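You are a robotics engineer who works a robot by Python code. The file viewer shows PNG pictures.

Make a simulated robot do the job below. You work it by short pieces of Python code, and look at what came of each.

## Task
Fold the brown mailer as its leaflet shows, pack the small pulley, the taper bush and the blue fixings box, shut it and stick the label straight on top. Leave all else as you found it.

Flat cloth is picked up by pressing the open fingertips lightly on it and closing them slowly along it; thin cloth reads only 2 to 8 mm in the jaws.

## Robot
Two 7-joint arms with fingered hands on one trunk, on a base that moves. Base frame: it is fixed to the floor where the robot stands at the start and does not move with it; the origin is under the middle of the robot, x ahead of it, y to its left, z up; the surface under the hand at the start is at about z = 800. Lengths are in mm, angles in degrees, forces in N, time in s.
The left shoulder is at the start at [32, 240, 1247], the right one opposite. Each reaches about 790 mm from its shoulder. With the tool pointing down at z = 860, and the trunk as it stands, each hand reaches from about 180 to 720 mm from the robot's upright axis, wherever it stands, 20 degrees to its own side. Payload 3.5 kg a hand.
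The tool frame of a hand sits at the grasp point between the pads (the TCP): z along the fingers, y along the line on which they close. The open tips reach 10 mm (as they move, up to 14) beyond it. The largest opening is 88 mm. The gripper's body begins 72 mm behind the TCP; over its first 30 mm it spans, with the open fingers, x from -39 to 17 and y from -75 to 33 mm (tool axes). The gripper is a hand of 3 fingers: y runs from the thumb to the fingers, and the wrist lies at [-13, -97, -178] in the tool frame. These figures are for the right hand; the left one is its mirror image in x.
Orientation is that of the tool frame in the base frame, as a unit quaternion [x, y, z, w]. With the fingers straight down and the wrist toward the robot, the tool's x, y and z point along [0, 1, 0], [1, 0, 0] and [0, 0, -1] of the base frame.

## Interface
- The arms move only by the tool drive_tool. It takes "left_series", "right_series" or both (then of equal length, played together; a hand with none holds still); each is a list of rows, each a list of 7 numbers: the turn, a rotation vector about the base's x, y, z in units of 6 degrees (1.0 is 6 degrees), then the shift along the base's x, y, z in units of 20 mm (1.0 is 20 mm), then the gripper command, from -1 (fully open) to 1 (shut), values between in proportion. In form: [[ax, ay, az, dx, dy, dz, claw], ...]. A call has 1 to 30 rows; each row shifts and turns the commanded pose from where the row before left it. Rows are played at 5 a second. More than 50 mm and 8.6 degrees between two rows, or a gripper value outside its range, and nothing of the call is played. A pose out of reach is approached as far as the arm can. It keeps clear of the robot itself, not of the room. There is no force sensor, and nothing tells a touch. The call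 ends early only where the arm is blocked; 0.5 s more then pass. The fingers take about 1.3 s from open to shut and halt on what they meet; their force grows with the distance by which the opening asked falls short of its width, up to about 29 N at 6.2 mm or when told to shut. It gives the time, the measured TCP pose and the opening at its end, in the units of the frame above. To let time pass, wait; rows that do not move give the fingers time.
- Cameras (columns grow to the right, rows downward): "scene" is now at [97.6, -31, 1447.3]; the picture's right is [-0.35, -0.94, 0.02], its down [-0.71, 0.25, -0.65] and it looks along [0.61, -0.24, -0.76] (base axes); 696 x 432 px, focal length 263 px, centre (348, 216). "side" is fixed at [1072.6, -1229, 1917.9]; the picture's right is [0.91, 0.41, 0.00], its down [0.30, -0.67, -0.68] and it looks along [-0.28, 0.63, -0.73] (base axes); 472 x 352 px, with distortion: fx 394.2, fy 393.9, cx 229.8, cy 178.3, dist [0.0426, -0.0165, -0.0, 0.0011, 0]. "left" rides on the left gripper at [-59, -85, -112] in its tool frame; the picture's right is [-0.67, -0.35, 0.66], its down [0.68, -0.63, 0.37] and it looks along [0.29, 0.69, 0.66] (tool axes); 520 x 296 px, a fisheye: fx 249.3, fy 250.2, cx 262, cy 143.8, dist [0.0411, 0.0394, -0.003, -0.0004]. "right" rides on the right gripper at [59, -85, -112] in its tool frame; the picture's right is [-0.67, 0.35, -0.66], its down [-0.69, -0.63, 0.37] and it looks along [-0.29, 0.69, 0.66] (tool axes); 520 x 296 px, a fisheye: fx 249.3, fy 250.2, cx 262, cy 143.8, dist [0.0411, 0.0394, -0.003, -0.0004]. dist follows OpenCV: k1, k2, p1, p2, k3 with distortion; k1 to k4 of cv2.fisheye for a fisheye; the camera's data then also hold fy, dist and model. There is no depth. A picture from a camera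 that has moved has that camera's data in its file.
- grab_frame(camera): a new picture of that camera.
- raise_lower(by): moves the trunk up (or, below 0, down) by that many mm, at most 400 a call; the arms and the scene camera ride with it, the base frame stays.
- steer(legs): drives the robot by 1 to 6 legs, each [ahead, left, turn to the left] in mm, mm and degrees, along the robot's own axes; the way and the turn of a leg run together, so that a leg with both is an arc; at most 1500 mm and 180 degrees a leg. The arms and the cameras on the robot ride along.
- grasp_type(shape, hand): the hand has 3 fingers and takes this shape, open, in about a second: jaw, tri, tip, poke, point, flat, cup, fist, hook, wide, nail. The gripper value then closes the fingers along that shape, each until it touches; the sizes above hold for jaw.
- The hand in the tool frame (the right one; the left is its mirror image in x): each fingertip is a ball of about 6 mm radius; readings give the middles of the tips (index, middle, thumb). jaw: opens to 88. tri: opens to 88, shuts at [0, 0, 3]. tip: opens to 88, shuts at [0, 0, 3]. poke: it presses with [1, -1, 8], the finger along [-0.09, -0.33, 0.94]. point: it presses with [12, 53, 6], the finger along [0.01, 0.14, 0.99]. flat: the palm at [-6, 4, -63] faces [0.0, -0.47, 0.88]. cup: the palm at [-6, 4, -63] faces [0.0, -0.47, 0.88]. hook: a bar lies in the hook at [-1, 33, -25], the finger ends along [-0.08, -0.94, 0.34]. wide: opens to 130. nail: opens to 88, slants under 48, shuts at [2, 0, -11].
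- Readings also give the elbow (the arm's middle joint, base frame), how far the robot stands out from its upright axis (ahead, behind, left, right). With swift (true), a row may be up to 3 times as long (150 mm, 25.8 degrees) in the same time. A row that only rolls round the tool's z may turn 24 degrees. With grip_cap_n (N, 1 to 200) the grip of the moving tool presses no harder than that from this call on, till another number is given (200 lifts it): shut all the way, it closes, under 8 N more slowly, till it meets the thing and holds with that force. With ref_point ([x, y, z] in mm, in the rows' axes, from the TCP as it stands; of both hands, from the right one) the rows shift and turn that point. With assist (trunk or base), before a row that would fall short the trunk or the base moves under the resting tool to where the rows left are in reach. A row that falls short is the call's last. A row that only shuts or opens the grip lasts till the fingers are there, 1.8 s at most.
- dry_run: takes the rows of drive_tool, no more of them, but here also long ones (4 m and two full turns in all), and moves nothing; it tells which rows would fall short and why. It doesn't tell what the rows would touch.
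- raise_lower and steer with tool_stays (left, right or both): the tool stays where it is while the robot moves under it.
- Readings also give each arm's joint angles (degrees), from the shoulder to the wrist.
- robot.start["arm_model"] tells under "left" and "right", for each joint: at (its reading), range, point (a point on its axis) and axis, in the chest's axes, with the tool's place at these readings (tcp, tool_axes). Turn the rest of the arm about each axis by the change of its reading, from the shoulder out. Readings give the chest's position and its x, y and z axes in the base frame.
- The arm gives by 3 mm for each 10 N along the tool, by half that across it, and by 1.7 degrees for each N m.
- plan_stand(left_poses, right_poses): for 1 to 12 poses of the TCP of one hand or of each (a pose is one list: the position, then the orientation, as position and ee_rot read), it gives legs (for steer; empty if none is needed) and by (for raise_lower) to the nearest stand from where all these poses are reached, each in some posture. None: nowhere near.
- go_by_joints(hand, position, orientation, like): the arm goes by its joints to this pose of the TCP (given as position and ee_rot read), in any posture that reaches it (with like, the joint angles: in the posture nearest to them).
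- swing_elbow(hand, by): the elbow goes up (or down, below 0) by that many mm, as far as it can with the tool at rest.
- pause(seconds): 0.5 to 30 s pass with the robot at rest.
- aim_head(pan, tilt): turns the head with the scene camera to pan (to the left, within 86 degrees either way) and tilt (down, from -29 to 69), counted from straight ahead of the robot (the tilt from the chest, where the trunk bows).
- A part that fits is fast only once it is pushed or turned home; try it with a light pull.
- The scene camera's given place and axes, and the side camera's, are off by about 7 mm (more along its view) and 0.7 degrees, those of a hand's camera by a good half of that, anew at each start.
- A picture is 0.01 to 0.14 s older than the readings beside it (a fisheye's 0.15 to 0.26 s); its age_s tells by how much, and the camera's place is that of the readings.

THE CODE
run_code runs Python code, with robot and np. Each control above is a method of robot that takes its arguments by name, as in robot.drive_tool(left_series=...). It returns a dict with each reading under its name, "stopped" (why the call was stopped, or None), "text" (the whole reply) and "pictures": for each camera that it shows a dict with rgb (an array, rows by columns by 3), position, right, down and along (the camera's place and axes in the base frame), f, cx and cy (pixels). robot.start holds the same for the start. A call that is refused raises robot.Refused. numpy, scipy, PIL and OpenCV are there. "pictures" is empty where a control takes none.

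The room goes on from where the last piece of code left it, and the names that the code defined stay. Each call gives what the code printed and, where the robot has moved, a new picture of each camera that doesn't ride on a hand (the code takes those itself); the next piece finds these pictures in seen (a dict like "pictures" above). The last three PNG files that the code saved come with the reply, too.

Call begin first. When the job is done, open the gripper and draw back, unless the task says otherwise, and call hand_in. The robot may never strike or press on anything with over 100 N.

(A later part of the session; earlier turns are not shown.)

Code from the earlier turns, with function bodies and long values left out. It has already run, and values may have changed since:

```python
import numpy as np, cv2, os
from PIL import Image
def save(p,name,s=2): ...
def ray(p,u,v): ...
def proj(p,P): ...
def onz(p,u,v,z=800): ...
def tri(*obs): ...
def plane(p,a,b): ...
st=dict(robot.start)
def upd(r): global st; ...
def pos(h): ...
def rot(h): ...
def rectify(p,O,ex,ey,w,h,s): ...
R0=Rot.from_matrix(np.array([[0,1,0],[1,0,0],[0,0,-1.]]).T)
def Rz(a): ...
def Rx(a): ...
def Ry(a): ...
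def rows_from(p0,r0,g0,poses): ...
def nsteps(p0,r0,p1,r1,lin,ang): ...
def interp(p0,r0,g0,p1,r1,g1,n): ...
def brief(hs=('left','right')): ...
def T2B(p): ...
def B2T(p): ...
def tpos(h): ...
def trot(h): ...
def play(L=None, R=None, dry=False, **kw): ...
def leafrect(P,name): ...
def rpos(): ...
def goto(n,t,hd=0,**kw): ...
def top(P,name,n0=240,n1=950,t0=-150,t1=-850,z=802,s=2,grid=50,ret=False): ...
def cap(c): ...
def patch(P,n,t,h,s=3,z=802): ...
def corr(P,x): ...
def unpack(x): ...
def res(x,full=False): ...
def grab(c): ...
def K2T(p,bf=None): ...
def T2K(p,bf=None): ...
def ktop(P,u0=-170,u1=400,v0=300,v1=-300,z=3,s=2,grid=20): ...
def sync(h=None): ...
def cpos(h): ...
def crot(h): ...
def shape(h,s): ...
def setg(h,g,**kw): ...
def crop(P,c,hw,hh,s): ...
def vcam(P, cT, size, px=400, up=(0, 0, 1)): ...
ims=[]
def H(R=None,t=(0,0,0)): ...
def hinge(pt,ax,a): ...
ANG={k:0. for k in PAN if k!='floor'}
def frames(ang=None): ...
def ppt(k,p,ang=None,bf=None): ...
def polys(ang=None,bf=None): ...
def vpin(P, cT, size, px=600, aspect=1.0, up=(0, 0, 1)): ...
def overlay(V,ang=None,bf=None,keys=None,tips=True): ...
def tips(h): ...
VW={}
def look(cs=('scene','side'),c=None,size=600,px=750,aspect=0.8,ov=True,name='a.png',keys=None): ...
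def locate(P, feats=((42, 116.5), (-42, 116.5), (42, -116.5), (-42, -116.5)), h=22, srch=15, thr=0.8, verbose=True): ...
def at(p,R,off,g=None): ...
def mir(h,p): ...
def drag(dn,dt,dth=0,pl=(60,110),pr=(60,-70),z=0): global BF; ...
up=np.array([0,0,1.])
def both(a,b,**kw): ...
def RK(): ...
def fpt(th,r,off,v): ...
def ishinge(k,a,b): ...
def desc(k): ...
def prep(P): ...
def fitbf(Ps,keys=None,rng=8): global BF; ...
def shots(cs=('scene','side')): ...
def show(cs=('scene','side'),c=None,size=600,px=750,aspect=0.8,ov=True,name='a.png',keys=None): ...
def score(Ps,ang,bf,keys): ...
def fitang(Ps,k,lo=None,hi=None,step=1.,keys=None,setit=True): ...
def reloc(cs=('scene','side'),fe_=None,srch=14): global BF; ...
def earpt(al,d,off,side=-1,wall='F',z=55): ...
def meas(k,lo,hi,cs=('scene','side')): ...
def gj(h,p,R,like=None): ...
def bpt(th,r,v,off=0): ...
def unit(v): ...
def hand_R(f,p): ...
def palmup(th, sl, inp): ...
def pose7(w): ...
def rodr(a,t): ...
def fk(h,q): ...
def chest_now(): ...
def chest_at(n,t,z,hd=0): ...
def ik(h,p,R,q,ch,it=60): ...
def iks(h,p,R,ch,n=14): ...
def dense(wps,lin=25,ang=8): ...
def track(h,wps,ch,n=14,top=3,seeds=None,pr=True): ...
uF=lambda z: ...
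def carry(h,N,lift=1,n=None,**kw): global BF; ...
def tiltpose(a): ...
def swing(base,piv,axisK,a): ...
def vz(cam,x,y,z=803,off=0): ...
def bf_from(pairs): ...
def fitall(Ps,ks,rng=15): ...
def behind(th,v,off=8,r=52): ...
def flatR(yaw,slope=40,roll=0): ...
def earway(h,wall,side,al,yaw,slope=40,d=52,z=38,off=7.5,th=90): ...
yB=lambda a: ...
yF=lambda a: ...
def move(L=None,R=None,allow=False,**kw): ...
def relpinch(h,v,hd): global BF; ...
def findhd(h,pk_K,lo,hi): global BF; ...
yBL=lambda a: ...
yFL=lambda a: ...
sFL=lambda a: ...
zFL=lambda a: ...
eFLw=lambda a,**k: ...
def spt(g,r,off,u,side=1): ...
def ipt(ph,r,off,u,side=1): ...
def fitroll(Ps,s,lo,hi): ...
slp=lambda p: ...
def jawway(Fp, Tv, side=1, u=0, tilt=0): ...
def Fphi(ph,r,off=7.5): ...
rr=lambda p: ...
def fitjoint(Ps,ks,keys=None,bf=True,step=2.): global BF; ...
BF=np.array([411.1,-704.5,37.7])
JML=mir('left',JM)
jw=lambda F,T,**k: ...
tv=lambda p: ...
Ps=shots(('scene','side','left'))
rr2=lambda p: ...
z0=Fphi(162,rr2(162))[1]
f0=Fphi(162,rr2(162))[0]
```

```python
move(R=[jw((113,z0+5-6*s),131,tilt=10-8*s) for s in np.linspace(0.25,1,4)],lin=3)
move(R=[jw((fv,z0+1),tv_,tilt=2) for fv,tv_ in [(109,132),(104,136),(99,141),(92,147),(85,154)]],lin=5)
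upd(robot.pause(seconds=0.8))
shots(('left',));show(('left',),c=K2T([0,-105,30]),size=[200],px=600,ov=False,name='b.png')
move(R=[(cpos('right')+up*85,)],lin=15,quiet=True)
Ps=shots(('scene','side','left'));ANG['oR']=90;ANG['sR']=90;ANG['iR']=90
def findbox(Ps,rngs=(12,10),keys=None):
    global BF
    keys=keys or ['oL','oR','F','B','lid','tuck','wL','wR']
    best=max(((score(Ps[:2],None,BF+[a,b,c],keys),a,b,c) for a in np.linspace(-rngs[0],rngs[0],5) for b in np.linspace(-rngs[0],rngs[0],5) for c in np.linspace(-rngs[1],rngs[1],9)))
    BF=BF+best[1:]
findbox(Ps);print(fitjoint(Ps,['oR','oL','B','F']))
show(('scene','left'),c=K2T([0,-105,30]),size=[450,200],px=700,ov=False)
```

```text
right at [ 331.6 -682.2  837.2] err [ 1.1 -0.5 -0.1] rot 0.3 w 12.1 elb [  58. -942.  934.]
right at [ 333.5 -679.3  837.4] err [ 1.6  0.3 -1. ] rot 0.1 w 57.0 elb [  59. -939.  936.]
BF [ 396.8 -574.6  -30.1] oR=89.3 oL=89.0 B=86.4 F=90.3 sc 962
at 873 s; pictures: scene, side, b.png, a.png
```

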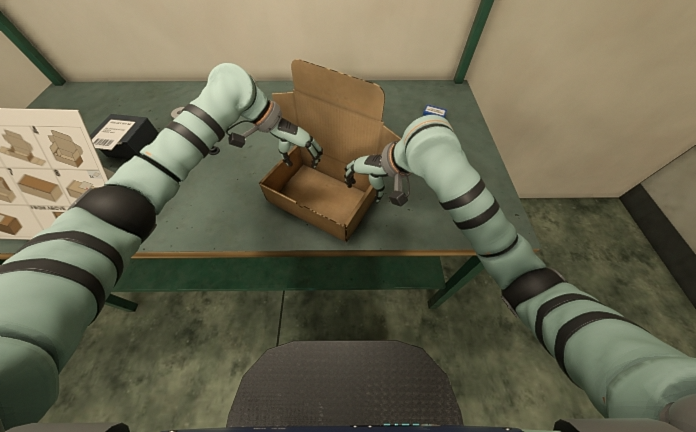

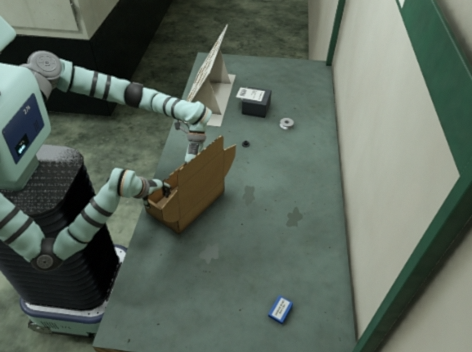

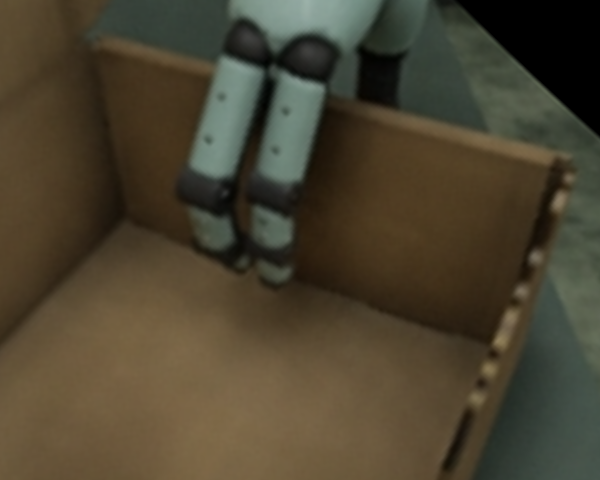

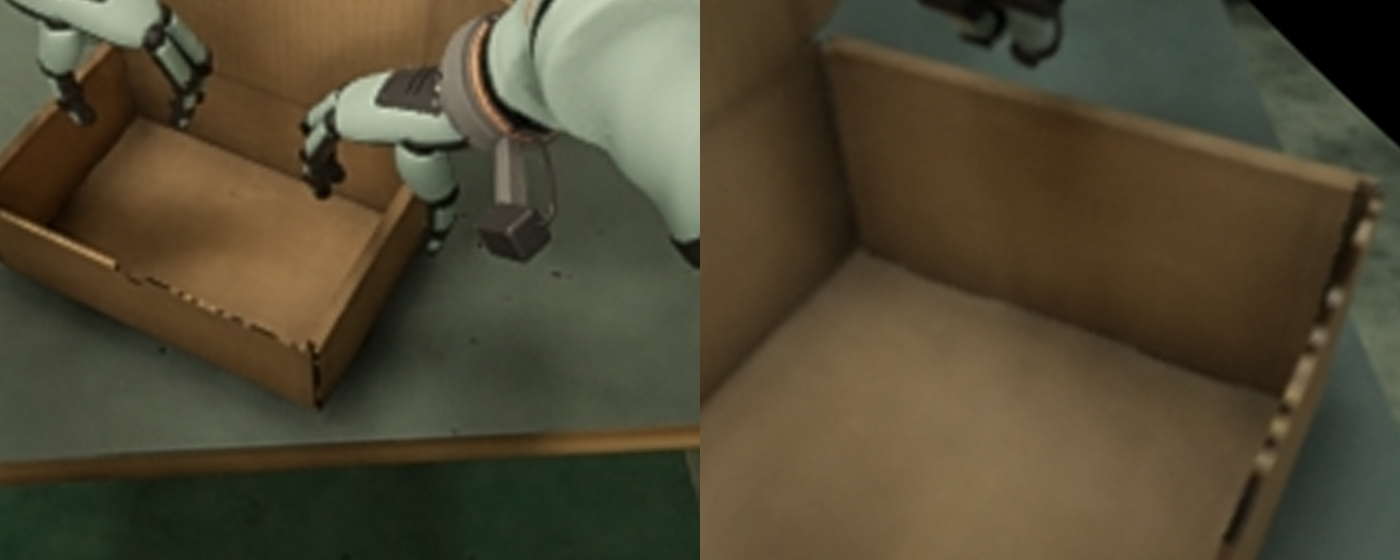

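```python
move(R=[(np.array([300,-880,1000.]),Rz(30)*R0,0.0)],free=True)
move(L=[(K2T([-82,28,120]),RK()*R0,0.0),(K2T([-80,28,57]),)],free=True,lin=20)
setg('left',1,grip_cap_n=20)
carry('left',[400,-560,2])
Ps=findhd('left',(-80,28),-15,10)
setg('left',0.0)
move(L=[(cpos('left')+up*70,),(np.array([330,-400,1000.]),Rz(-10)*R0)],free=True)
Ps=shots(('scene','side','left'));print(fitjoint(Ps,['oR','oL','B','F']))
Psc,Psd=Ps[:2]
def tri2(*o):
    X,e=tri(*o);return B2T(X).round(1),e
print('skirt',tri2((Psc,440,345),(Psd,108,180)))
show(('scene','left'),c=np.array([660,-130,810.]),size=[450,400],px=700,ov=False)
```

```text
right at [ 300.2 -879.7  999.9] err [ 0.2  0.3 -0.1] rot 0.1 w 43.5 elb [   38. -1081.  1005.]
left at [ 340.7 -508.6  856.7] err [-0.9  1.7 -0.3] rot 0.6 w 43.4 elb [  69. -239.  998.]
left at [ 318.8 -534.4  857.9] err [0.4 0.1 1. ] rot 0.2 w 0.2 elb [  60. -301.  953.]
BF [ 397.31 -571.64   -1.79]
left at [ 330.7 -400.2  999.9] err [ 0.7 -0.2 -0.1] rot 0.0 w 43.4 elb [  60. -226. 1004.]
BF [ 396.5 -569.1   -1.5] oR=88.4 oL=91.7 B=87.5 F=85.5 sc 1214
skirt (array([  98.4, -721. ,  994.9]), [94.5, 94.5])
at 888 s; pictures: scene, side, a.png
```

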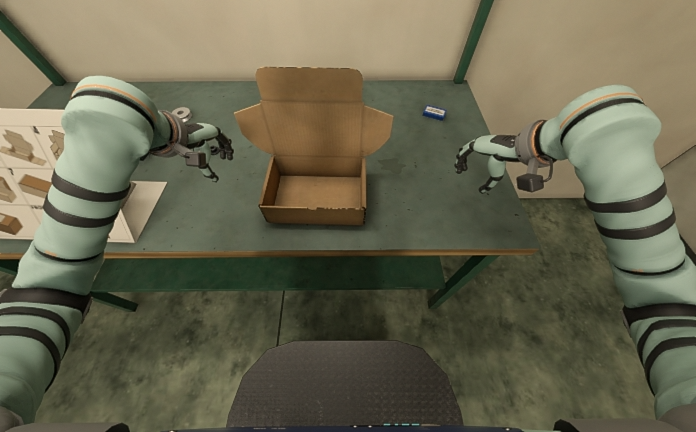

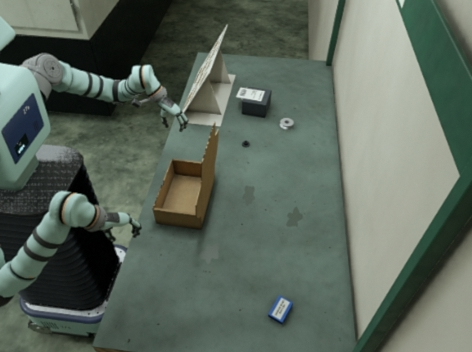

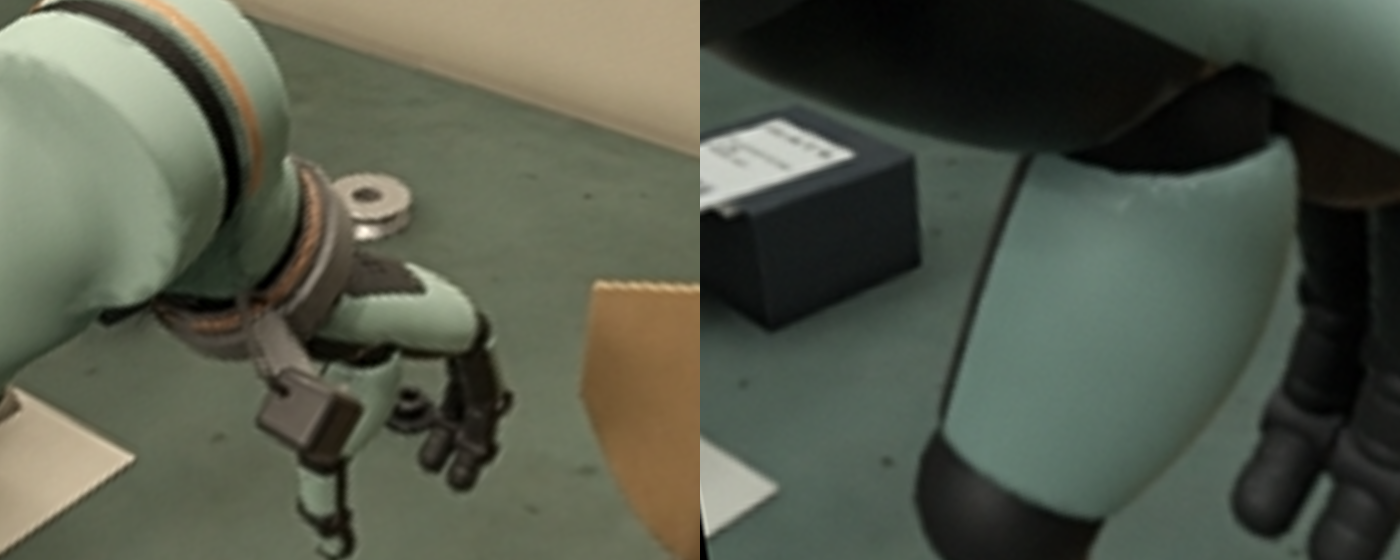

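```python
PUL=np.array([752,-74,812.]);BUSH=np.array([578,-230,810.])
def leafdist(p):
    # distance of a point (T frame) to the leaflet board
    a=np.array([268,0,800.]);d=unit([136.6,0,272]);s=np.clip((p-a)@d,0,304);t=np.clip(p[1],-125,290);q=a+d*s;q[1]=t;return np.linalg.norm(p-q)
for n,t,hd,z in [(-30,-200,25,1107),(-30,-260,25,1107),(-10,-230,15,1060),(-40,-230,30,1107),(-30,-230,25,1150)]:
    for yaw,tilt in [(30,0),(30,-15)]:
        o=iks('right',PUL,Rz(yaw)*Ry(tilt)*R0,chest_at(n,t,z,hd),10)
        print((n,t,hd,z),(yaw,tilt),len(o),[(round(a[0]),round(a[1][3]),a[2].round(0),round(min(leafdist(a[2]+(a[3]-a[2])*s) for s in np.linspace(0,1,6)))) for a in o[:1]])
w=(PUL,Rz(30)*Ry(-10)*R0)
print(robot.plan_stand(right_poses=[pose7(w)])['text'],rpos())
Image.fromarray(Psd['rgb']).crop((0,120,160,340)).resize((640,880),Image.LANCZOS).save('b.png')
```

```text
(-30, -200, 25, 1107) (30, 0) 9 [(13, 15, array([ 421., -259., 1044.]), 134)]
(-30, -200, 25, 1107) (30, -15) 10 [(48, 50, array([ 416., -338.,  973.]), 195)]
(-30, -260, 25, 1107) (30, 0) 0 []
(-30, -260, 25, 1107) (30, -15) 8 [(28, 30, array([ 426., -325., 1054.]), 178)]
(-10, -230, 15, 1060) (30, 0) 0 []
(-10, -230, 15, 1060) (30, -15) 7 [(42, 44, array([ 429., -352.,  964.]), 208)]
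(-40, -230, 30, 1107) (30, 0) 10 [(10, 12, array([ 420., -258., 1048.]), 132)]
(-40, -230, 30, 1107) (30, -15) 9 [(47, 49, array([ 451., -341., 1074.]), 191)]
(-30, -230, 25, 1150) (30, 0) 0 []
(-30, -230, 25, 1150) (30, -15) 0 []
legs: [[225.0, 600.0, 0.0]]
by: -200.0 [-151.42 -641.8     0.2 ]
at 888 s; pictures: scene, side, b.png
```

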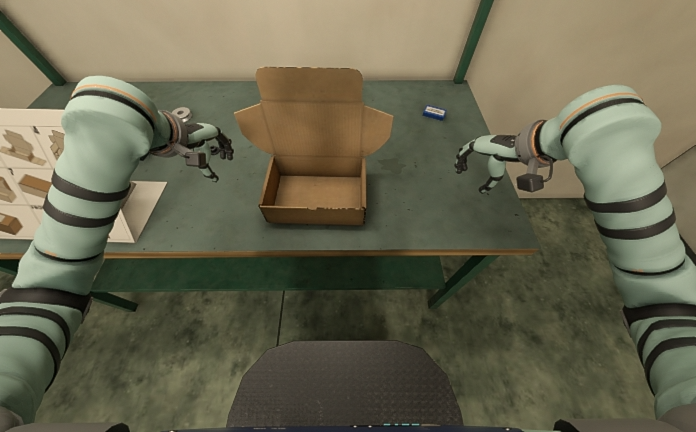

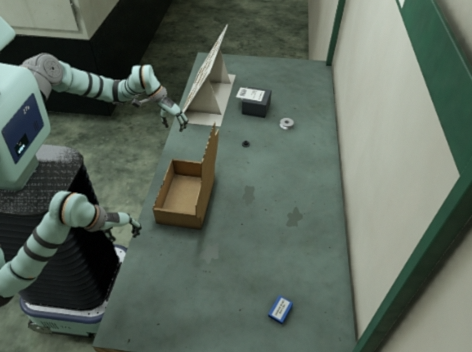

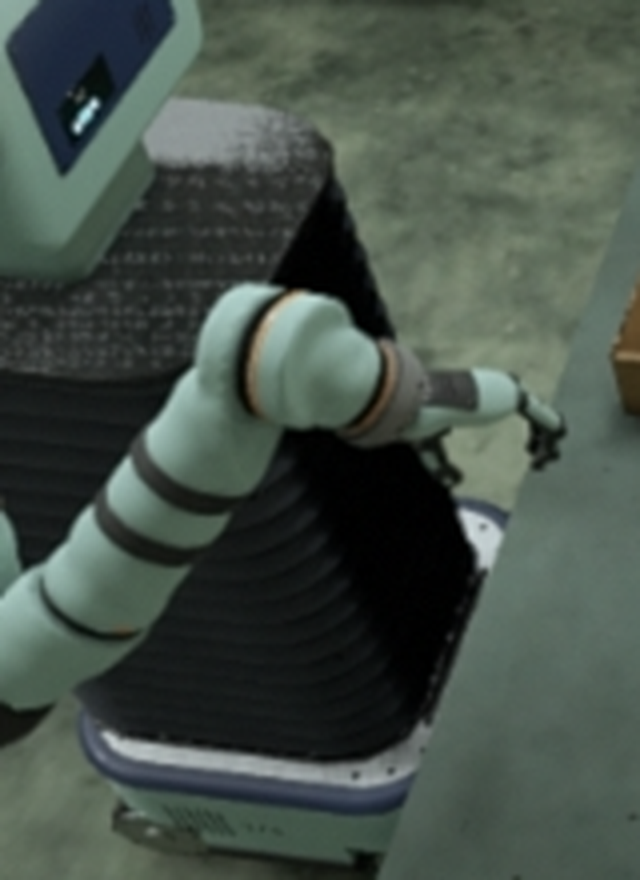

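```python
print(tri2((Psc,275,342),(Psd,83,163)),tri2((Psc,425,342),(Psd,70,188)),tri2((Psc,245,395),(Psd,60,147)))
for z in (200,250,300): print(z,[ (B2T(onz(Psd,u,v,z))-[-151.4,-641.8,0]).round(0) for u,v in [(22,305),(35,318),(90,322),(104,314),(126,249),(116,245)]])
```

```text
(array([  25.3, -535.1,  913.1]), [6.3, 6.3]) (array([  45.7, -734.4,  982.1]), [30.2, 30.2]) (array([ -44.5, -522.6,  972. ]), [8.7, 8.7])
200 [array([-211., -148.,  200.]), array([-124., -197.,  200.]), array([ 123., -184.,  200.]), array([ 171., -141.,  200.]), array([159., 201., 200.]), array([101., 218., 200.])]
250 [array([-180., -168.,  250.]), array([ -96., -216.,  250.]), array([ 144., -203.,  250.]), array([ 190., -161.,  250.]), array([179., 171., 250.]), array([123., 187., 250.])]
300 [array([-150., -188.,  300.]), array([ -68., -234.,  300.]), array([ 164., -222.,  300.]), array([ 209., -181.,  300.]), array([199., 141., 300.]), array([144., 156., 300.])]
at 888 s; pictures: none, as the robot has not moved
```

```python
c=rpos()
move(L=[(np.array([c[0]+270,c[1]+420,1130.]),R0)],R=[(np.array([c[0]+400,c[1]-280,1130.]),R0,-1)],free=True)
goto(-150,-190);upd(robot.steer(legs=[[0,0,25]]));sync();print(rpos(),tpos('left'),tpos('right'))
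goto(-45,-190,25);sync();print(tpos('left'),tpos('right'),B2T(st['left_elbow']))
upd(robot.raise_lower(by=-95));sync();print(chest_now()[0],tpos('left'),tpos('right'))
upd(robot.aim_head(pan=-15,tilt=42))
```

```text
left at [ 120.8 -222.2 1132.1] err [ 2.2 -0.4  2.1] rot 0.3 w 43.4 elb [-141. -116. 1094.]
right at [ 249.7 -923.8 1130.7] err [ 1.1 -2.   0.7] rot 0.4 w 82.1 elb [   27. -1159.  1174.]
robot [-148.23 -190.87    0.5 ]
[-143.85 -188.71   25.8 ] [ -88.92  306.27 1131.3 ] [ 330.64 -269.53 1132.2 ]
robot [ -44.4  -189.97   25.2 ]
[  14.69  304.62 1133.4 ] [ 426.83 -276.93 1132.2 ] [-267.02  292.92 1094.1 ]
[ -15.47 -173.33 1084.4 ] [  15.83  303.56 1038.3 ] [ 428.82 -275.11 1038.1 ]
at 901 s; pictures: scene, side
```

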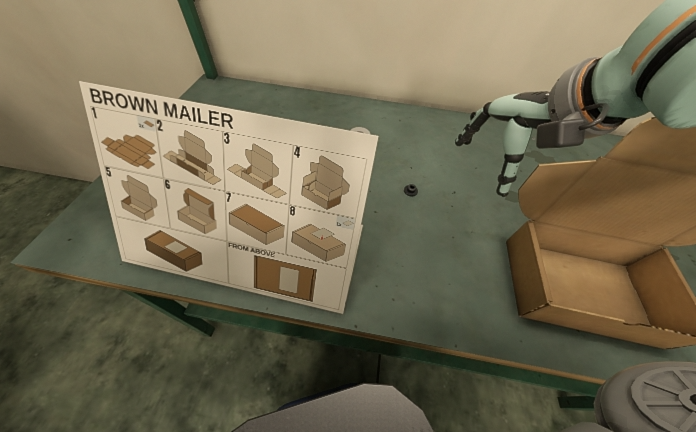

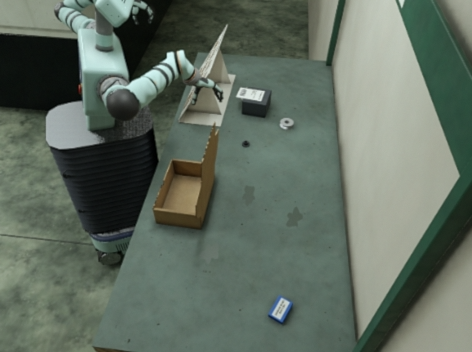

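```python
import inspect
print(tpos('right'), tpos('left'), rpos(), PUL, BUSH)
Ps=shots(['scene','right','side'])
from PIL import Image
Image.fromarray(Ps[0]['rgb']).resize((1392,864),Image.LANCZOS).save('s.png')
Image.fromarray(Ps[1]['rgb']).resize((1040,592),Image.LANCZOS).save('r.png')
```

```text
[ 428.82 -275.84 1036.5 ] [  17.14  303.38 1038.5 ] [ -44.4  -189.97   25.2 ] [752. -74. 812.] [ 578. -230.  810.]
at 901 s; pictures: s.png, r.png
```

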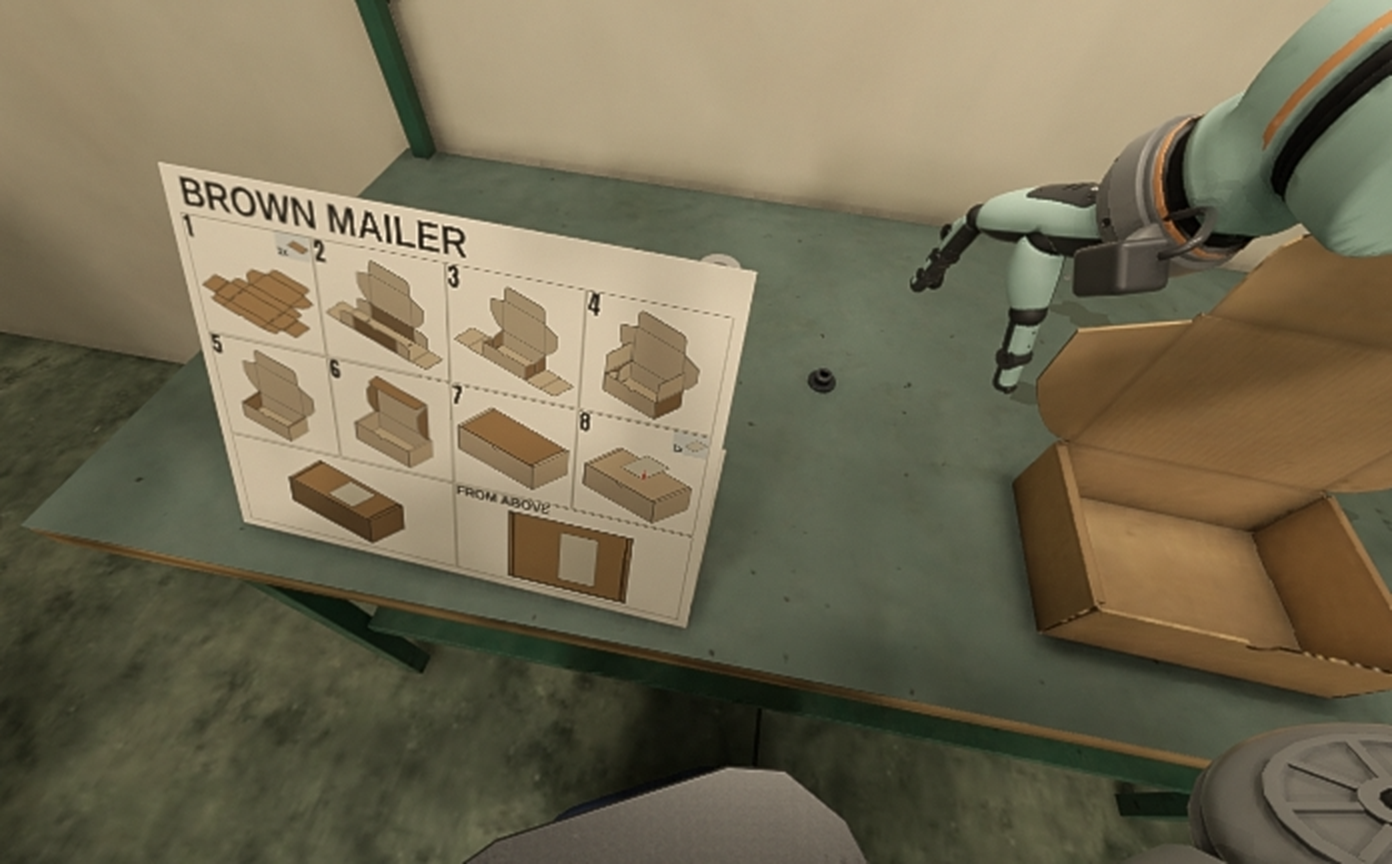

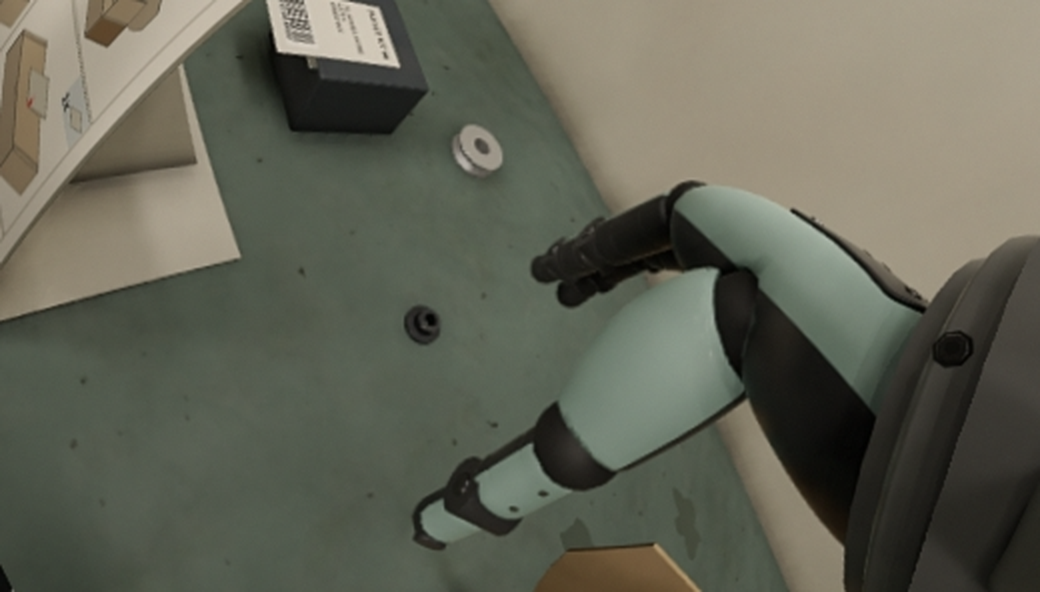

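```python
VW['ra']=VW['right0']
Rp=Rz(30)*Ry(-15)*R0
r=move(R=[([600,-170,990],Rz(28)*Ry(-8)*R0,-1),([715,-95,900],Rp,-1)],dry=True)
print(r['text'] if isinstance(r,dict) else r)
```

```text
(L=None, R=None, lin=30, ang=7, dry=False, free=False, quiet=False, **kw)
every row is in reach
right fingertips at the last pose, as now bent (base frame): [[744.0, 147.0, 908.0], [755.0, 139.0, 907.0], [682.0, 75.0, 884.0]]
every row is in reach
right fingertips at the last pose, as now bent (base frame): [[744.0, 147.0, 908.0], [755.0, 139.0, 907.0], [682.0, 75.0, 884.0]]
at 901 s; pictures: scene, side
```

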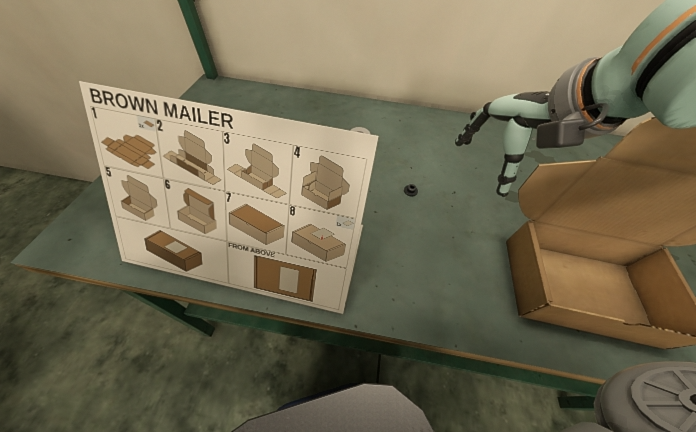

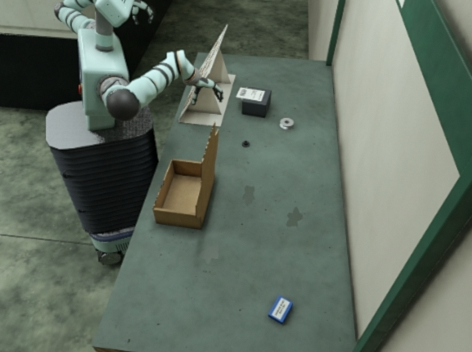

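```python
move(R=[([560,-215,960],Rz(28)*Ry(-5)*R0,-1)],free=True)
VW['rb']=grab('right')
move(R=[([715,-95,900],Rp,-1)],free=True)
VW['rc']=grab('right')
ims=[]
for k in ['ra','rb','rc']:
    V=vpin(VW[k],PUL,140,500,1.0);VW[k+'v']=V;ims.append(V['rgb'])
Image.fromarray(np.hstack(ims)).save('a.png')
Image.fromarray(np.hstack([cv2.resize(VW[k]['rgb'],None,fx=1.5,fy=1.5,interpolation=cv2.INTER_CUBIC) for k in ['rb','rc']])).save('b.png')
```

```text
right at [ 559.6 -214.7  956.7] err [-0.4  0.3 -3.3] rot 0.2 w 82.1 elb [ 331. -495. 1258.]
>> right hand out of reach, approached as far as the arm can: row 4 (row 4: joint 1, 2 at its end (1 is at the shoulder); short by 10.0 mm and 0.0 degrees)
right at [ 645.  -152.7  925.2] err [-70.  -57.7  25.2] rot 4.6 w 82.1 elb [ 386. -449. 1183.]
Traceback (most recent call last):
  File "code113", line 3, in <module>
    move(R=[([715,-95,900],Rp,-1)],free=True)
    ~~~~^^^^^^^^^^^^^^^^^^^^^^^^^^^^^^^^^^^^^
  File "code78", line 5, in move
    if not kw.get('dry') and not allow and (r.get('stopped') or 'out of reach' in r['text'] or 'short by' in r['text']): raise RuntimeError('move fell short')
                                                                                                                         ^^^^^^^^^^^^^^^^^^^^^^^^^^^^^^^^^^^^^
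RuntimeError: move fell short
at 904 s; pictures: scene, side
```

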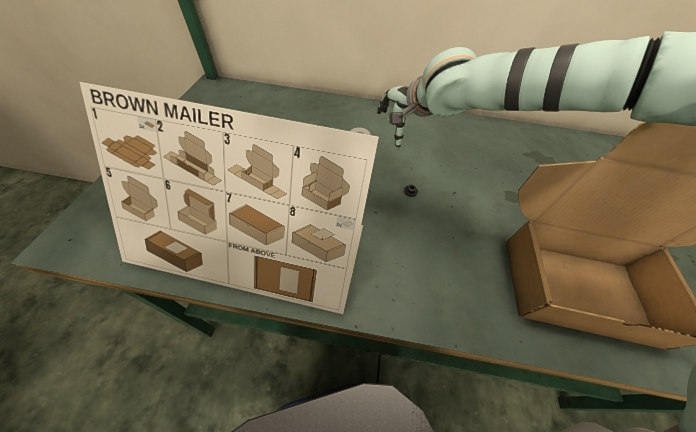

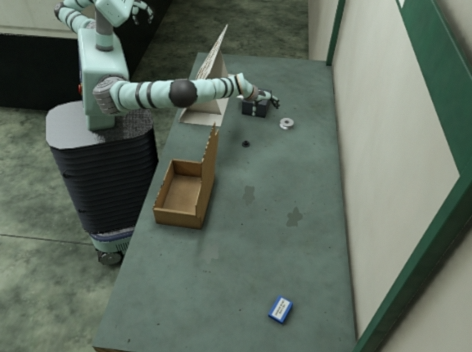

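```python
print(st['right_joint angles'], st['left_joint angles'])
for k in st: 
    if 'chest' in k or 'trunk' in k: print(k, st[k])
am=robot.start['arm_model']['right']
print([ (j['range']) for j in am['joints']] if 'joints' in am else am)
VW['rc']=grab('right')
ims=[]
for k in ['ra','rb','rc']:
    V=vpin(VW[k],PUL,140,500,1.0);VW[k+'v']=V;ims.append(V['rgb'])
Image.fromarray(np.hstack(ims)).save('a.png')
Image.fromarray(np.hstack([cv2.resize(VW[k]['rgb'],None,fx=1.5,fy=1.5,interpolation=cv2.INTER_CUBIC) for k in ['rb','rc']])).save('b.png')
```

```text
[-65.8, 146.3, 68.1, 89.8, 75.6, -38.8, 74.0] [-50.1, 67.3, 93.9, 140.0, 130.7, -95.5, 50.4]
trunk travel left (down, up) [-167.0, 287.0]
chest position [33.8, -169.8, 1084.8]
chest axes [[0.7291, 0.6483, -0.2192], [-0.6646, 0.7472, -0.0005], [0.1634, 0.1461, 0.9757]]
{'at': [19.47, 29.44, 1.09, 118.83, 64.5, -117.5, 57.1], 'range': [[-66.0, 170.0], [-23.0, 147.0], [-147.0, 147.0], [2.0, 144.0], [-164.0, 164.0], [-164.0, 164.0], [-172.0, 172.0]], 'point': [[37.6, -171.9, 1.3], [44.3, -238.9, 2.4], [73.8, -281.9, -71.3], [169.9, -379.9, -233.9], [252.3, -363.2, -187.6], [381.8, -304.6, -55.0], [417.1, -304.7, -97.2]], 'axis': [[-0.0006, -0.9551, 0.2964], [-0.9423, -0.0987, -0.32], [0.3271, -0.4758, -0.8164], [-0.0896, -0.8757, 0.4745], [0.6664, 0.3014, 0.682], [0.8785, -0.4706, 0.083], [0.6414, -0.0009, -0.7672]], 'slides': [False, False, False, False, False, False, False], 'tcp': [487.6, -292.1, -227.8], 'tool_axes': [[0.0003, 1.0, -0.0009], [0.9987, -0.0002, 0.0505], [0.0505, -0.0009, -0.9987]]}
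at 904 s; pictures: a.png, b.png
```

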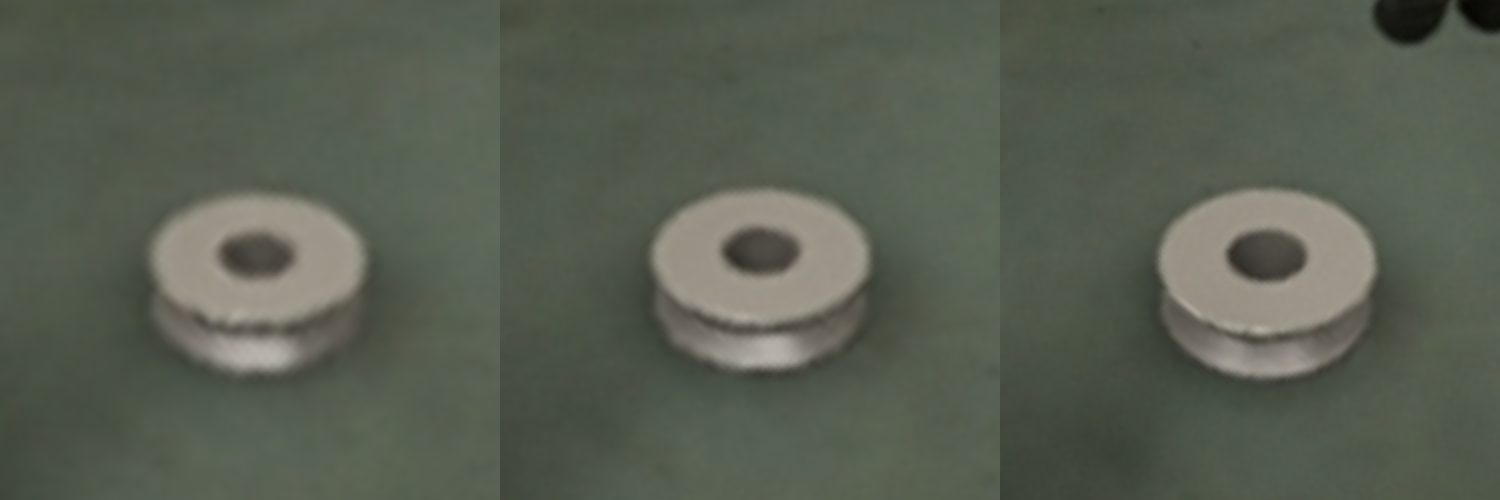

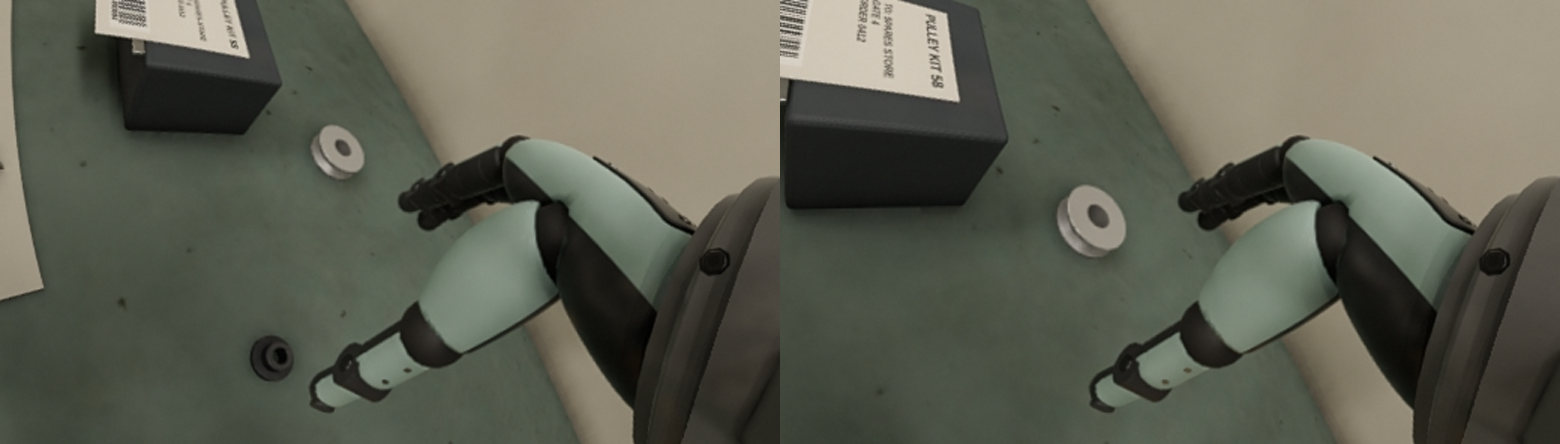

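```python
X,res=tri((VW['rav'],257,255),(VW['rbv'],261,251),(VW['rcv'],267,256));print(B2T(X),res)
for z in (818,820,822,824):
    print(z,[B2T(onz(VW[k],u,v,z)).round(1) for k,u,v in (('rav',258,259),('rbv',261,256),('rcv',267,261))])
ch=chest_now();print(ch)
for Rr,nm in ((Rp,'p'),(Rz(30)*Ry(-8)*R0,'8'),(Rz(40)*Ry(-10)*R0,'40')):
  print(nm)
  res=track('right',[([645,-153,925],Rr,0),([752,-74,880],Rr,0),([752,-74,812],Rr,0)],ch,n=30,top=5)
```

```text
[738.2  -82.92 823.1 ] [1.2, 0.6, 0.6]
818 [array([741.4, -81. , 818. ]), array([743.3, -81.1, 818. ]), array([742.6, -82.1, 818. ])]
820 [array([738.9, -82. , 820. ]), array([740.9, -82.2, 820. ]), array([740.4, -82.8, 820. ])]
822 [array([736.4, -83.1, 822. ]), array([738.4, -83.2, 822. ]), array([738.2, -83.4, 822. ])]
824 [array([733.9, -84.2, 824. ]), array([736. , -84.3, 824. ]), array([736. , -84.1, 824. ])]
(array([ -15.22, -172.46, 1084.8 ]), array([[ 0.88, -0.43,  0.2 ],
       [ 0.42,  0.9 ,  0.09],
       [-0.22, -0.  ,  0.98]]))
p
True 43 q0 [  49.   31.    2.  101.   55. -101.   44.] q1 [ 64.  24.  -9.  51.  38. -56.  21.] elb [ 367. -385.  889.] [ 405. -307.  954.]
True 43 q0 [ 49.  39.  -5. 101.  59. -95.  49.] q1 [ 65.  27. -16.  51.  42. -54.  25.] elb [ 379. -417.  911.] [ 411. -317.  963.]
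True 43 q0 [  49.   25.    7.  101.   53. -104.   40.] q1 [ 64.  22.  -4.  50.  36. -57.  19.] elb [ 359. -361.  879.] [ 401. -298.  950.]
True 43 q0 [  49.   25.    7.  101.   53. -104.   39.] q1 [ 64.  22.  -4.  50.  36. -57.  18.] elb [ 359. -359.  878.] [ 400. -298.  949.]
True 43 q0 [  49.   22.    9.  101.   51. -105.   37.] q1 [ 64.  21.  -2.  50.  35. -57.  17.] elb [ 356. -350.  875.] [ 399. -294.  948.]
8
True 40 q0 [ 77.  71. -59.  98.  76. -67.  67.] q1 [ 81.  38. -62.  42.  74. -45.  34.] elb [ 416. -480. 1019.] [ 439. -321. 1086.]
True 40 q0 [ 73.  70. -53.  98.  76. -70.  65.] q1 [ 79.  37. -57.  42.  71. -47.  33.] elb [ 416. -480. 1013.] [ 438. -320. 1071.]
True 40 q0 [ 69.  67. -46.  97.  75. -74.  64.] q1 [ 78.  36. -51.  42.  68. -49.  32.] elb [ 415. -477. 1006.] [ 436. -319. 1053.]
True 40 q0 [ 61.  59. -31.  97.  73. -84.  61.] q1 [ 74.  33. -38.  42.  60. -54.  29.] elb [ 411. -464.  990.] [ 430. -313. 1015.]
True 39 q0 [ 57.  53. -21.  97.  71. -91.  58.] q1 [ 73.  31. -30.  41.  56. -56.  27.] elb [ 406. -448.  974.] [ 426. -308. 1004.]
40
True 38 q0 [ 109.   76. -105.   97.   79.  -34.   56.] q1 [ 90.  42. -93.  40. 112. -28.   8.] elb [ 407. -471. 1055.] [ 441. -321. 1178.]
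True 38 q0 [ 88.  77. -76.  97.  80. -47.  52.] q1 [ 83.  41. -73.  40.  96. -36.  12.] elb [ 410. -488. 1032.] [ 441. -327. 1123.]
True 38 q0 [ 63.  66. -37.  96.  78. -69.  47.] q1 [ 75.  35. -42.  40.  75. -48.  10.] elb [ 408. -485.  995.] [ 433. -322. 1031.]
True 38 q0 [ 60.  63. -32.  96.  78. -73.  46.] q1 [ 74.  34. -37.  40.  72. -49.   9.] elb [ 407. -479.  990.] [ 431. -320. 1016.]
True 38 q0 [ 59.  61. -30.  96.  77. -75.  46.] q1 [ 74.  34. -35.  40.  71. -50.   9.] elb [ 406. -477.  988.] [ 431. -319. 1013.]
at 904 s; pictures: none, as the robot has not moved
```

```python
PUL=np.array([738.3,-83.2,811.5])
print(ANG)
move(R=[([560,-215,965],Rz(28)*Ry(-5)*R0,-1),([429,-275,1038],Rz(25)*R0,-1)],free=True)
goto(-520,-150,25);sync()
print(tpos('right'),st['right_joint angles'])
```

```text
{'F': 85.50979551234057, 'B': 87.52403133895012, 'lid': 0.0, 'tuck': 0, 'eFL': 91.0, 'eBL': 96.0, 'oL': 91.72978103214581, 'sL': 90, 'iL': 90, 'wL': 0, 'eFR': 90.0, 'eBR': 87.0, 'oR': 88.43206057700988, 'sR': 90, 'iR': 90, 'wR': 0.0}
right at [ 427.  -272.6 1039.5] err [-2.   2.4  1.5] rot 0.2 w 82.1 elb [ 280. -604. 1193.]
robot [-528.15 -146.87   25.4 ]
[ -47.16 -233.24 1037.6 ] [-27.2, 109.6, 66.0, 136.4, 114.5, -87.2, 86.8]
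at 911 s; pictures: scene, side
```

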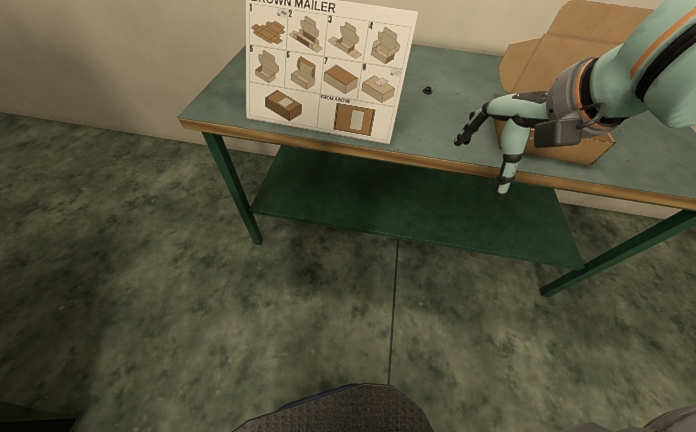

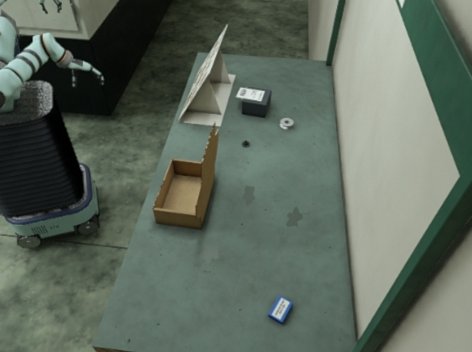

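```python
def boxpts(ang=None,bf=None,step=15):
    out=[]
    for k,P in polys(ang,bf).items():
        c=P.mean(0)
        for a,b in zip(P,np.roll(P,-1,0)):
            m=max(2,int(np.linalg.norm(b-a)/step)+1)
            e=np.linspace(a,b,m)
            for f in (1,0.75,0.5,0.25): out.append(c+(e-c)*f)
    return np.vstack(out)
from scipy.spatial import cKDTree
def armpts(P):
    return np.vstack([np.linspace(P[1],P[3],8),np.linspace(P[3],P[5],10)])
def clear(P,tree):
    A=armpts(P);return round(tree.query(A)[0].min()),round(min(leafdist(a) for a in A))
tree=cKDTree(boxpts())
for stand in [(-44,-190,25),(-44,-100,25),(-44,-40,20),(-20,-60,12),(0,0,0),(0,60,0)]:
  for z in (1085,1140):
    ch=chest_at(stand[0],stand[1],z,stand[2])
    for yaw,pit in ((stand[2]+5,-12),):
        Rr=Rz(yaw)*Ry(pit)*R0
        S=iks('right',PUL,Rr,ch,12)
        o=[]
        for m,q,e,w in S[:8]:
            P=ik('right',PUL,Rr,q,ch,3)[2];o.append((round(m),int(q[3]),e.round(0).tolist(),clear(P,tree)))
        o.sort(key=lambda x:x[2][2])
        print(stand,z,o[0] if o else None,o[-1] if o else None)
```

```text
(-44, -190, 25) 1085 (36, 57, [374.0, -278.0, 912.0], (153, 155)) (2, 57, [434.0, -285.0, 1134.0], (165, 152))
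(-44, -190, 25) 1140 (34, 36, [369.0, -276.0, 991.0], (155, 138)) (2, 36, [412.0, -272.0, 1114.0], (167, 135))
(-44, -100, 25) 1085 (38, 68, [362.0, -224.0, 884.0], (196, 106)) (43, 69, [440.0, -329.0, 1099.0], (119, 179))
(-44, -100, 25) 1140 (39, 53, [353.0, -232.0, 950.0], (189, 105)) (14, 53, [429.0, -268.0, 1140.0], (179, 141))
(-44, -40, 20) 1085 (40, 67, [353.0, -202.0, 887.0], (214, 81)) (16, 68, [425.0, -267.0, 1137.0], (181, 135))
(-44, -40, 20) 1140 (38, 51, [342.0, -201.0, 953.0], (214, 74)) (3, 52, [413.0, -233.0, 1142.0], (204, 110))
(-20, -60, 12) 1085 (41, 64, [365.0, -261.0, 905.0], (175, 136)) (11, 64, [424.0, -256.0, 1141.0], (193, 123))
(-20, -60, 12) 1140 (26, 47, [337.0, -201.0, 964.0], (221, 70)) (15, 48, [387.0, -292.0, 1037.0], (143, 139))
(0, 0, 0) 1085 (18, 57, [330.0, -159.0, 912.0], (258, 34)) (17, 58, [400.0, -227.0, 1123.0], (214, 88))
(0, 0, 0) 1140 (20, 37, [328.0, -169.0, 989.0], (252, 37)) (2, 37, [377.0, -185.0, 1117.0], (244, 50))
(0, 60, 0) 1085 (16, 62, [327.0, -99.0, 907.0], (288, 5)) (8, 62, [397.0, -193.0, 1141.0], (243, 70))
(0, 60, 0) 1140 (26, 44, [323.0, -145.0, 971.0], (266, 16)) (42, 44, [339.0, -204.0, 995.0], (228, 66))
at 911 s; pictures: none, as the robot has not moved
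```

```python
ch=chest_now()
Rr=Rz(30)*Ry(-10)*R0
S=iks('right',[30,-230,980],Rr,ch,20)
for m,q,e,w in S[:8]: print(round(m),q.round(0),e.round(0))
q,e,P=ik('right',[30,-230,980],Rr,[49,45,-10,110,60,-95,50],ch);print(q.round(0),e,P[3].round(0))
gj('right',[30,-230,980],Rr,like=[float(x) for x in q])
```

```text
14 [-43. 111.  59. 130.  80. -56.  75.] [-192. -562. 1183.]
13 [-15. 110.  32. 131.  82. -56.  75.] [-191. -563. 1182.]
10 [ 24.  82.   7. 134.  89. -90.  73.] [-160. -562. 1045.]
10 [ 24.  80.   8. 134.  90. -92.  73.] [-158. -560. 1038.]
10 [  31.   56.   15.  134.   96. -123.   74.] [-141. -494.  933.]
10 [  32.   54.   15.  134.   96. -125.   75.] [-140. -489.  929.]
9 [ 35. 111. -18. 135.  82. -55.  76.] [-190. -562. 1187.]
9 [  35.   44.   19.  135.  101. -141.   77.] [-136. -443.  895.]
[  30.   61.   13.  134.   94. -116.   74.] 0.0009522119123163062 [-143. -511.  952.]
right [  29.25 -229.54  979.7 ] [28.6, 66.7, 11.8, 134.7, 93.9, -110.0, 74.1] [-144. -532.  975.]
at 912 s; pictures: scene, side
```

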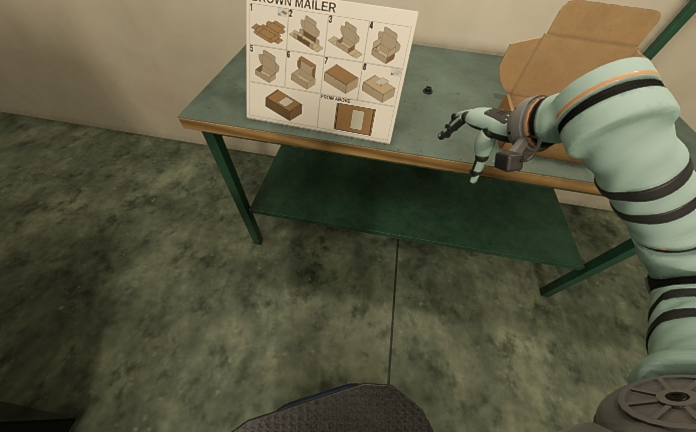

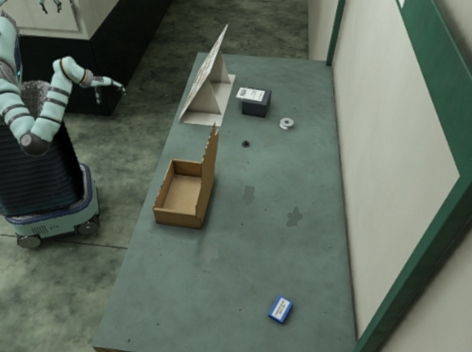

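```python
goto(-545,-364,25);sync()
c=rpos();D=np.array([c[0]+44,c[1]+130,0]);print(D)
move(R=[(np.array([690,-112,915])+D,Rz(30)*Ry(-10)*R0,-1)],free=True)
print(st['right_joint angles'],B2T(st['right_elbow'])-D)
def armnow(h):
    ch=chest_now();x,Rr,P,Z=fk(h,np.array(st[h+'_joint angles'],float));return P@ch[1].T+ch[0]
P=armnow('right')
for f in (1,.8,.6,.4,.2,0): print(f,clear(P-D*(1-f),tree))
```

```text
robot [-540.62 -364.1    25.7 ]
[-496.62 -234.1     0.  ]
right at [ 191.7 -345.   914.5] err [-1.7  1.1 -0.5] rot 0.4 w 82.1 elb [ -96. -599.  945.]
[53.9, 45.1, -9.7, 89.4, 65.3, -90.4, 44.3] [ 400.67 -365.16  944.6 ]
1 (303, 410)
0.8 (241, 316)
0.6 (182, 228)
0.4 (123, 155)
0.2 (76, 134)
0 (79, 173)
at 917 s; pictures: scene, side
```

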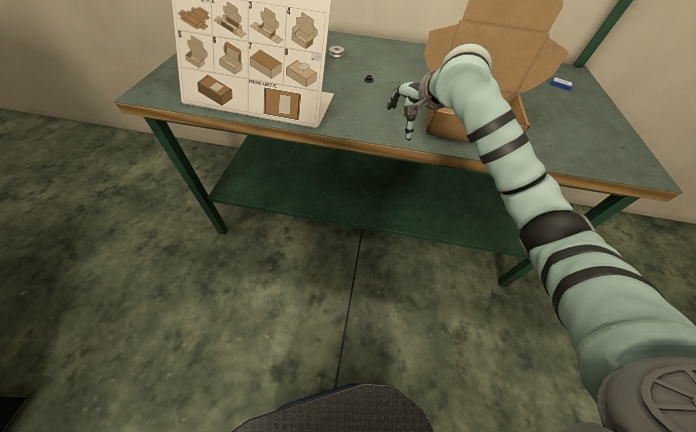

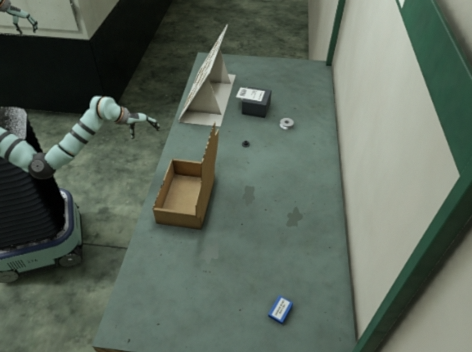

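```python
goto(-220,-208,25.7);sync()
P=armnow('right');print(clear(P,tree),tpos('right'))
goto(-48,-100,25.7);sync()
P=armnow('right');print(clear(P,tree),tpos('right'),B2T(st['right_elbow']))
VW['rd']=grab('right')
V=vpin(VW['rd'],PUL,160,700,1.0);VW['rdv']=V
im=V['rgb'].copy()
for zz in (822.5,800.3):
    for a in np.linspace(0,2*np.pi,40):
        u,v=np.ravel(proj(V,T2B([PUL[0]+28.5*np.cos(a),PUL[1]+28.5*np.sin(a),zz])))[:2];cv2.circle(im,(int(u),int(v)),1,(255,0,0),-1)
Image.fromarray(im).save('a.png')
Image.fromarray(cv2.resize(VW['rd']['rgb'],None,fx=2,fy=2,interpolation=cv2.INTER_CUBIC)).save('b.png')
```

```text
robot [-209.84 -202.03   25.3 ]
(104, 142) [ 522.34 -192.96  915.7 ]
robot [ -53.29 -105.28   24.8 ]
(97, 158) [681.66 -97.75 914.1 ] [ 394.37 -350.89  941.7 ]
at 922 s; pictures: scene, side, a.png, b.png
```

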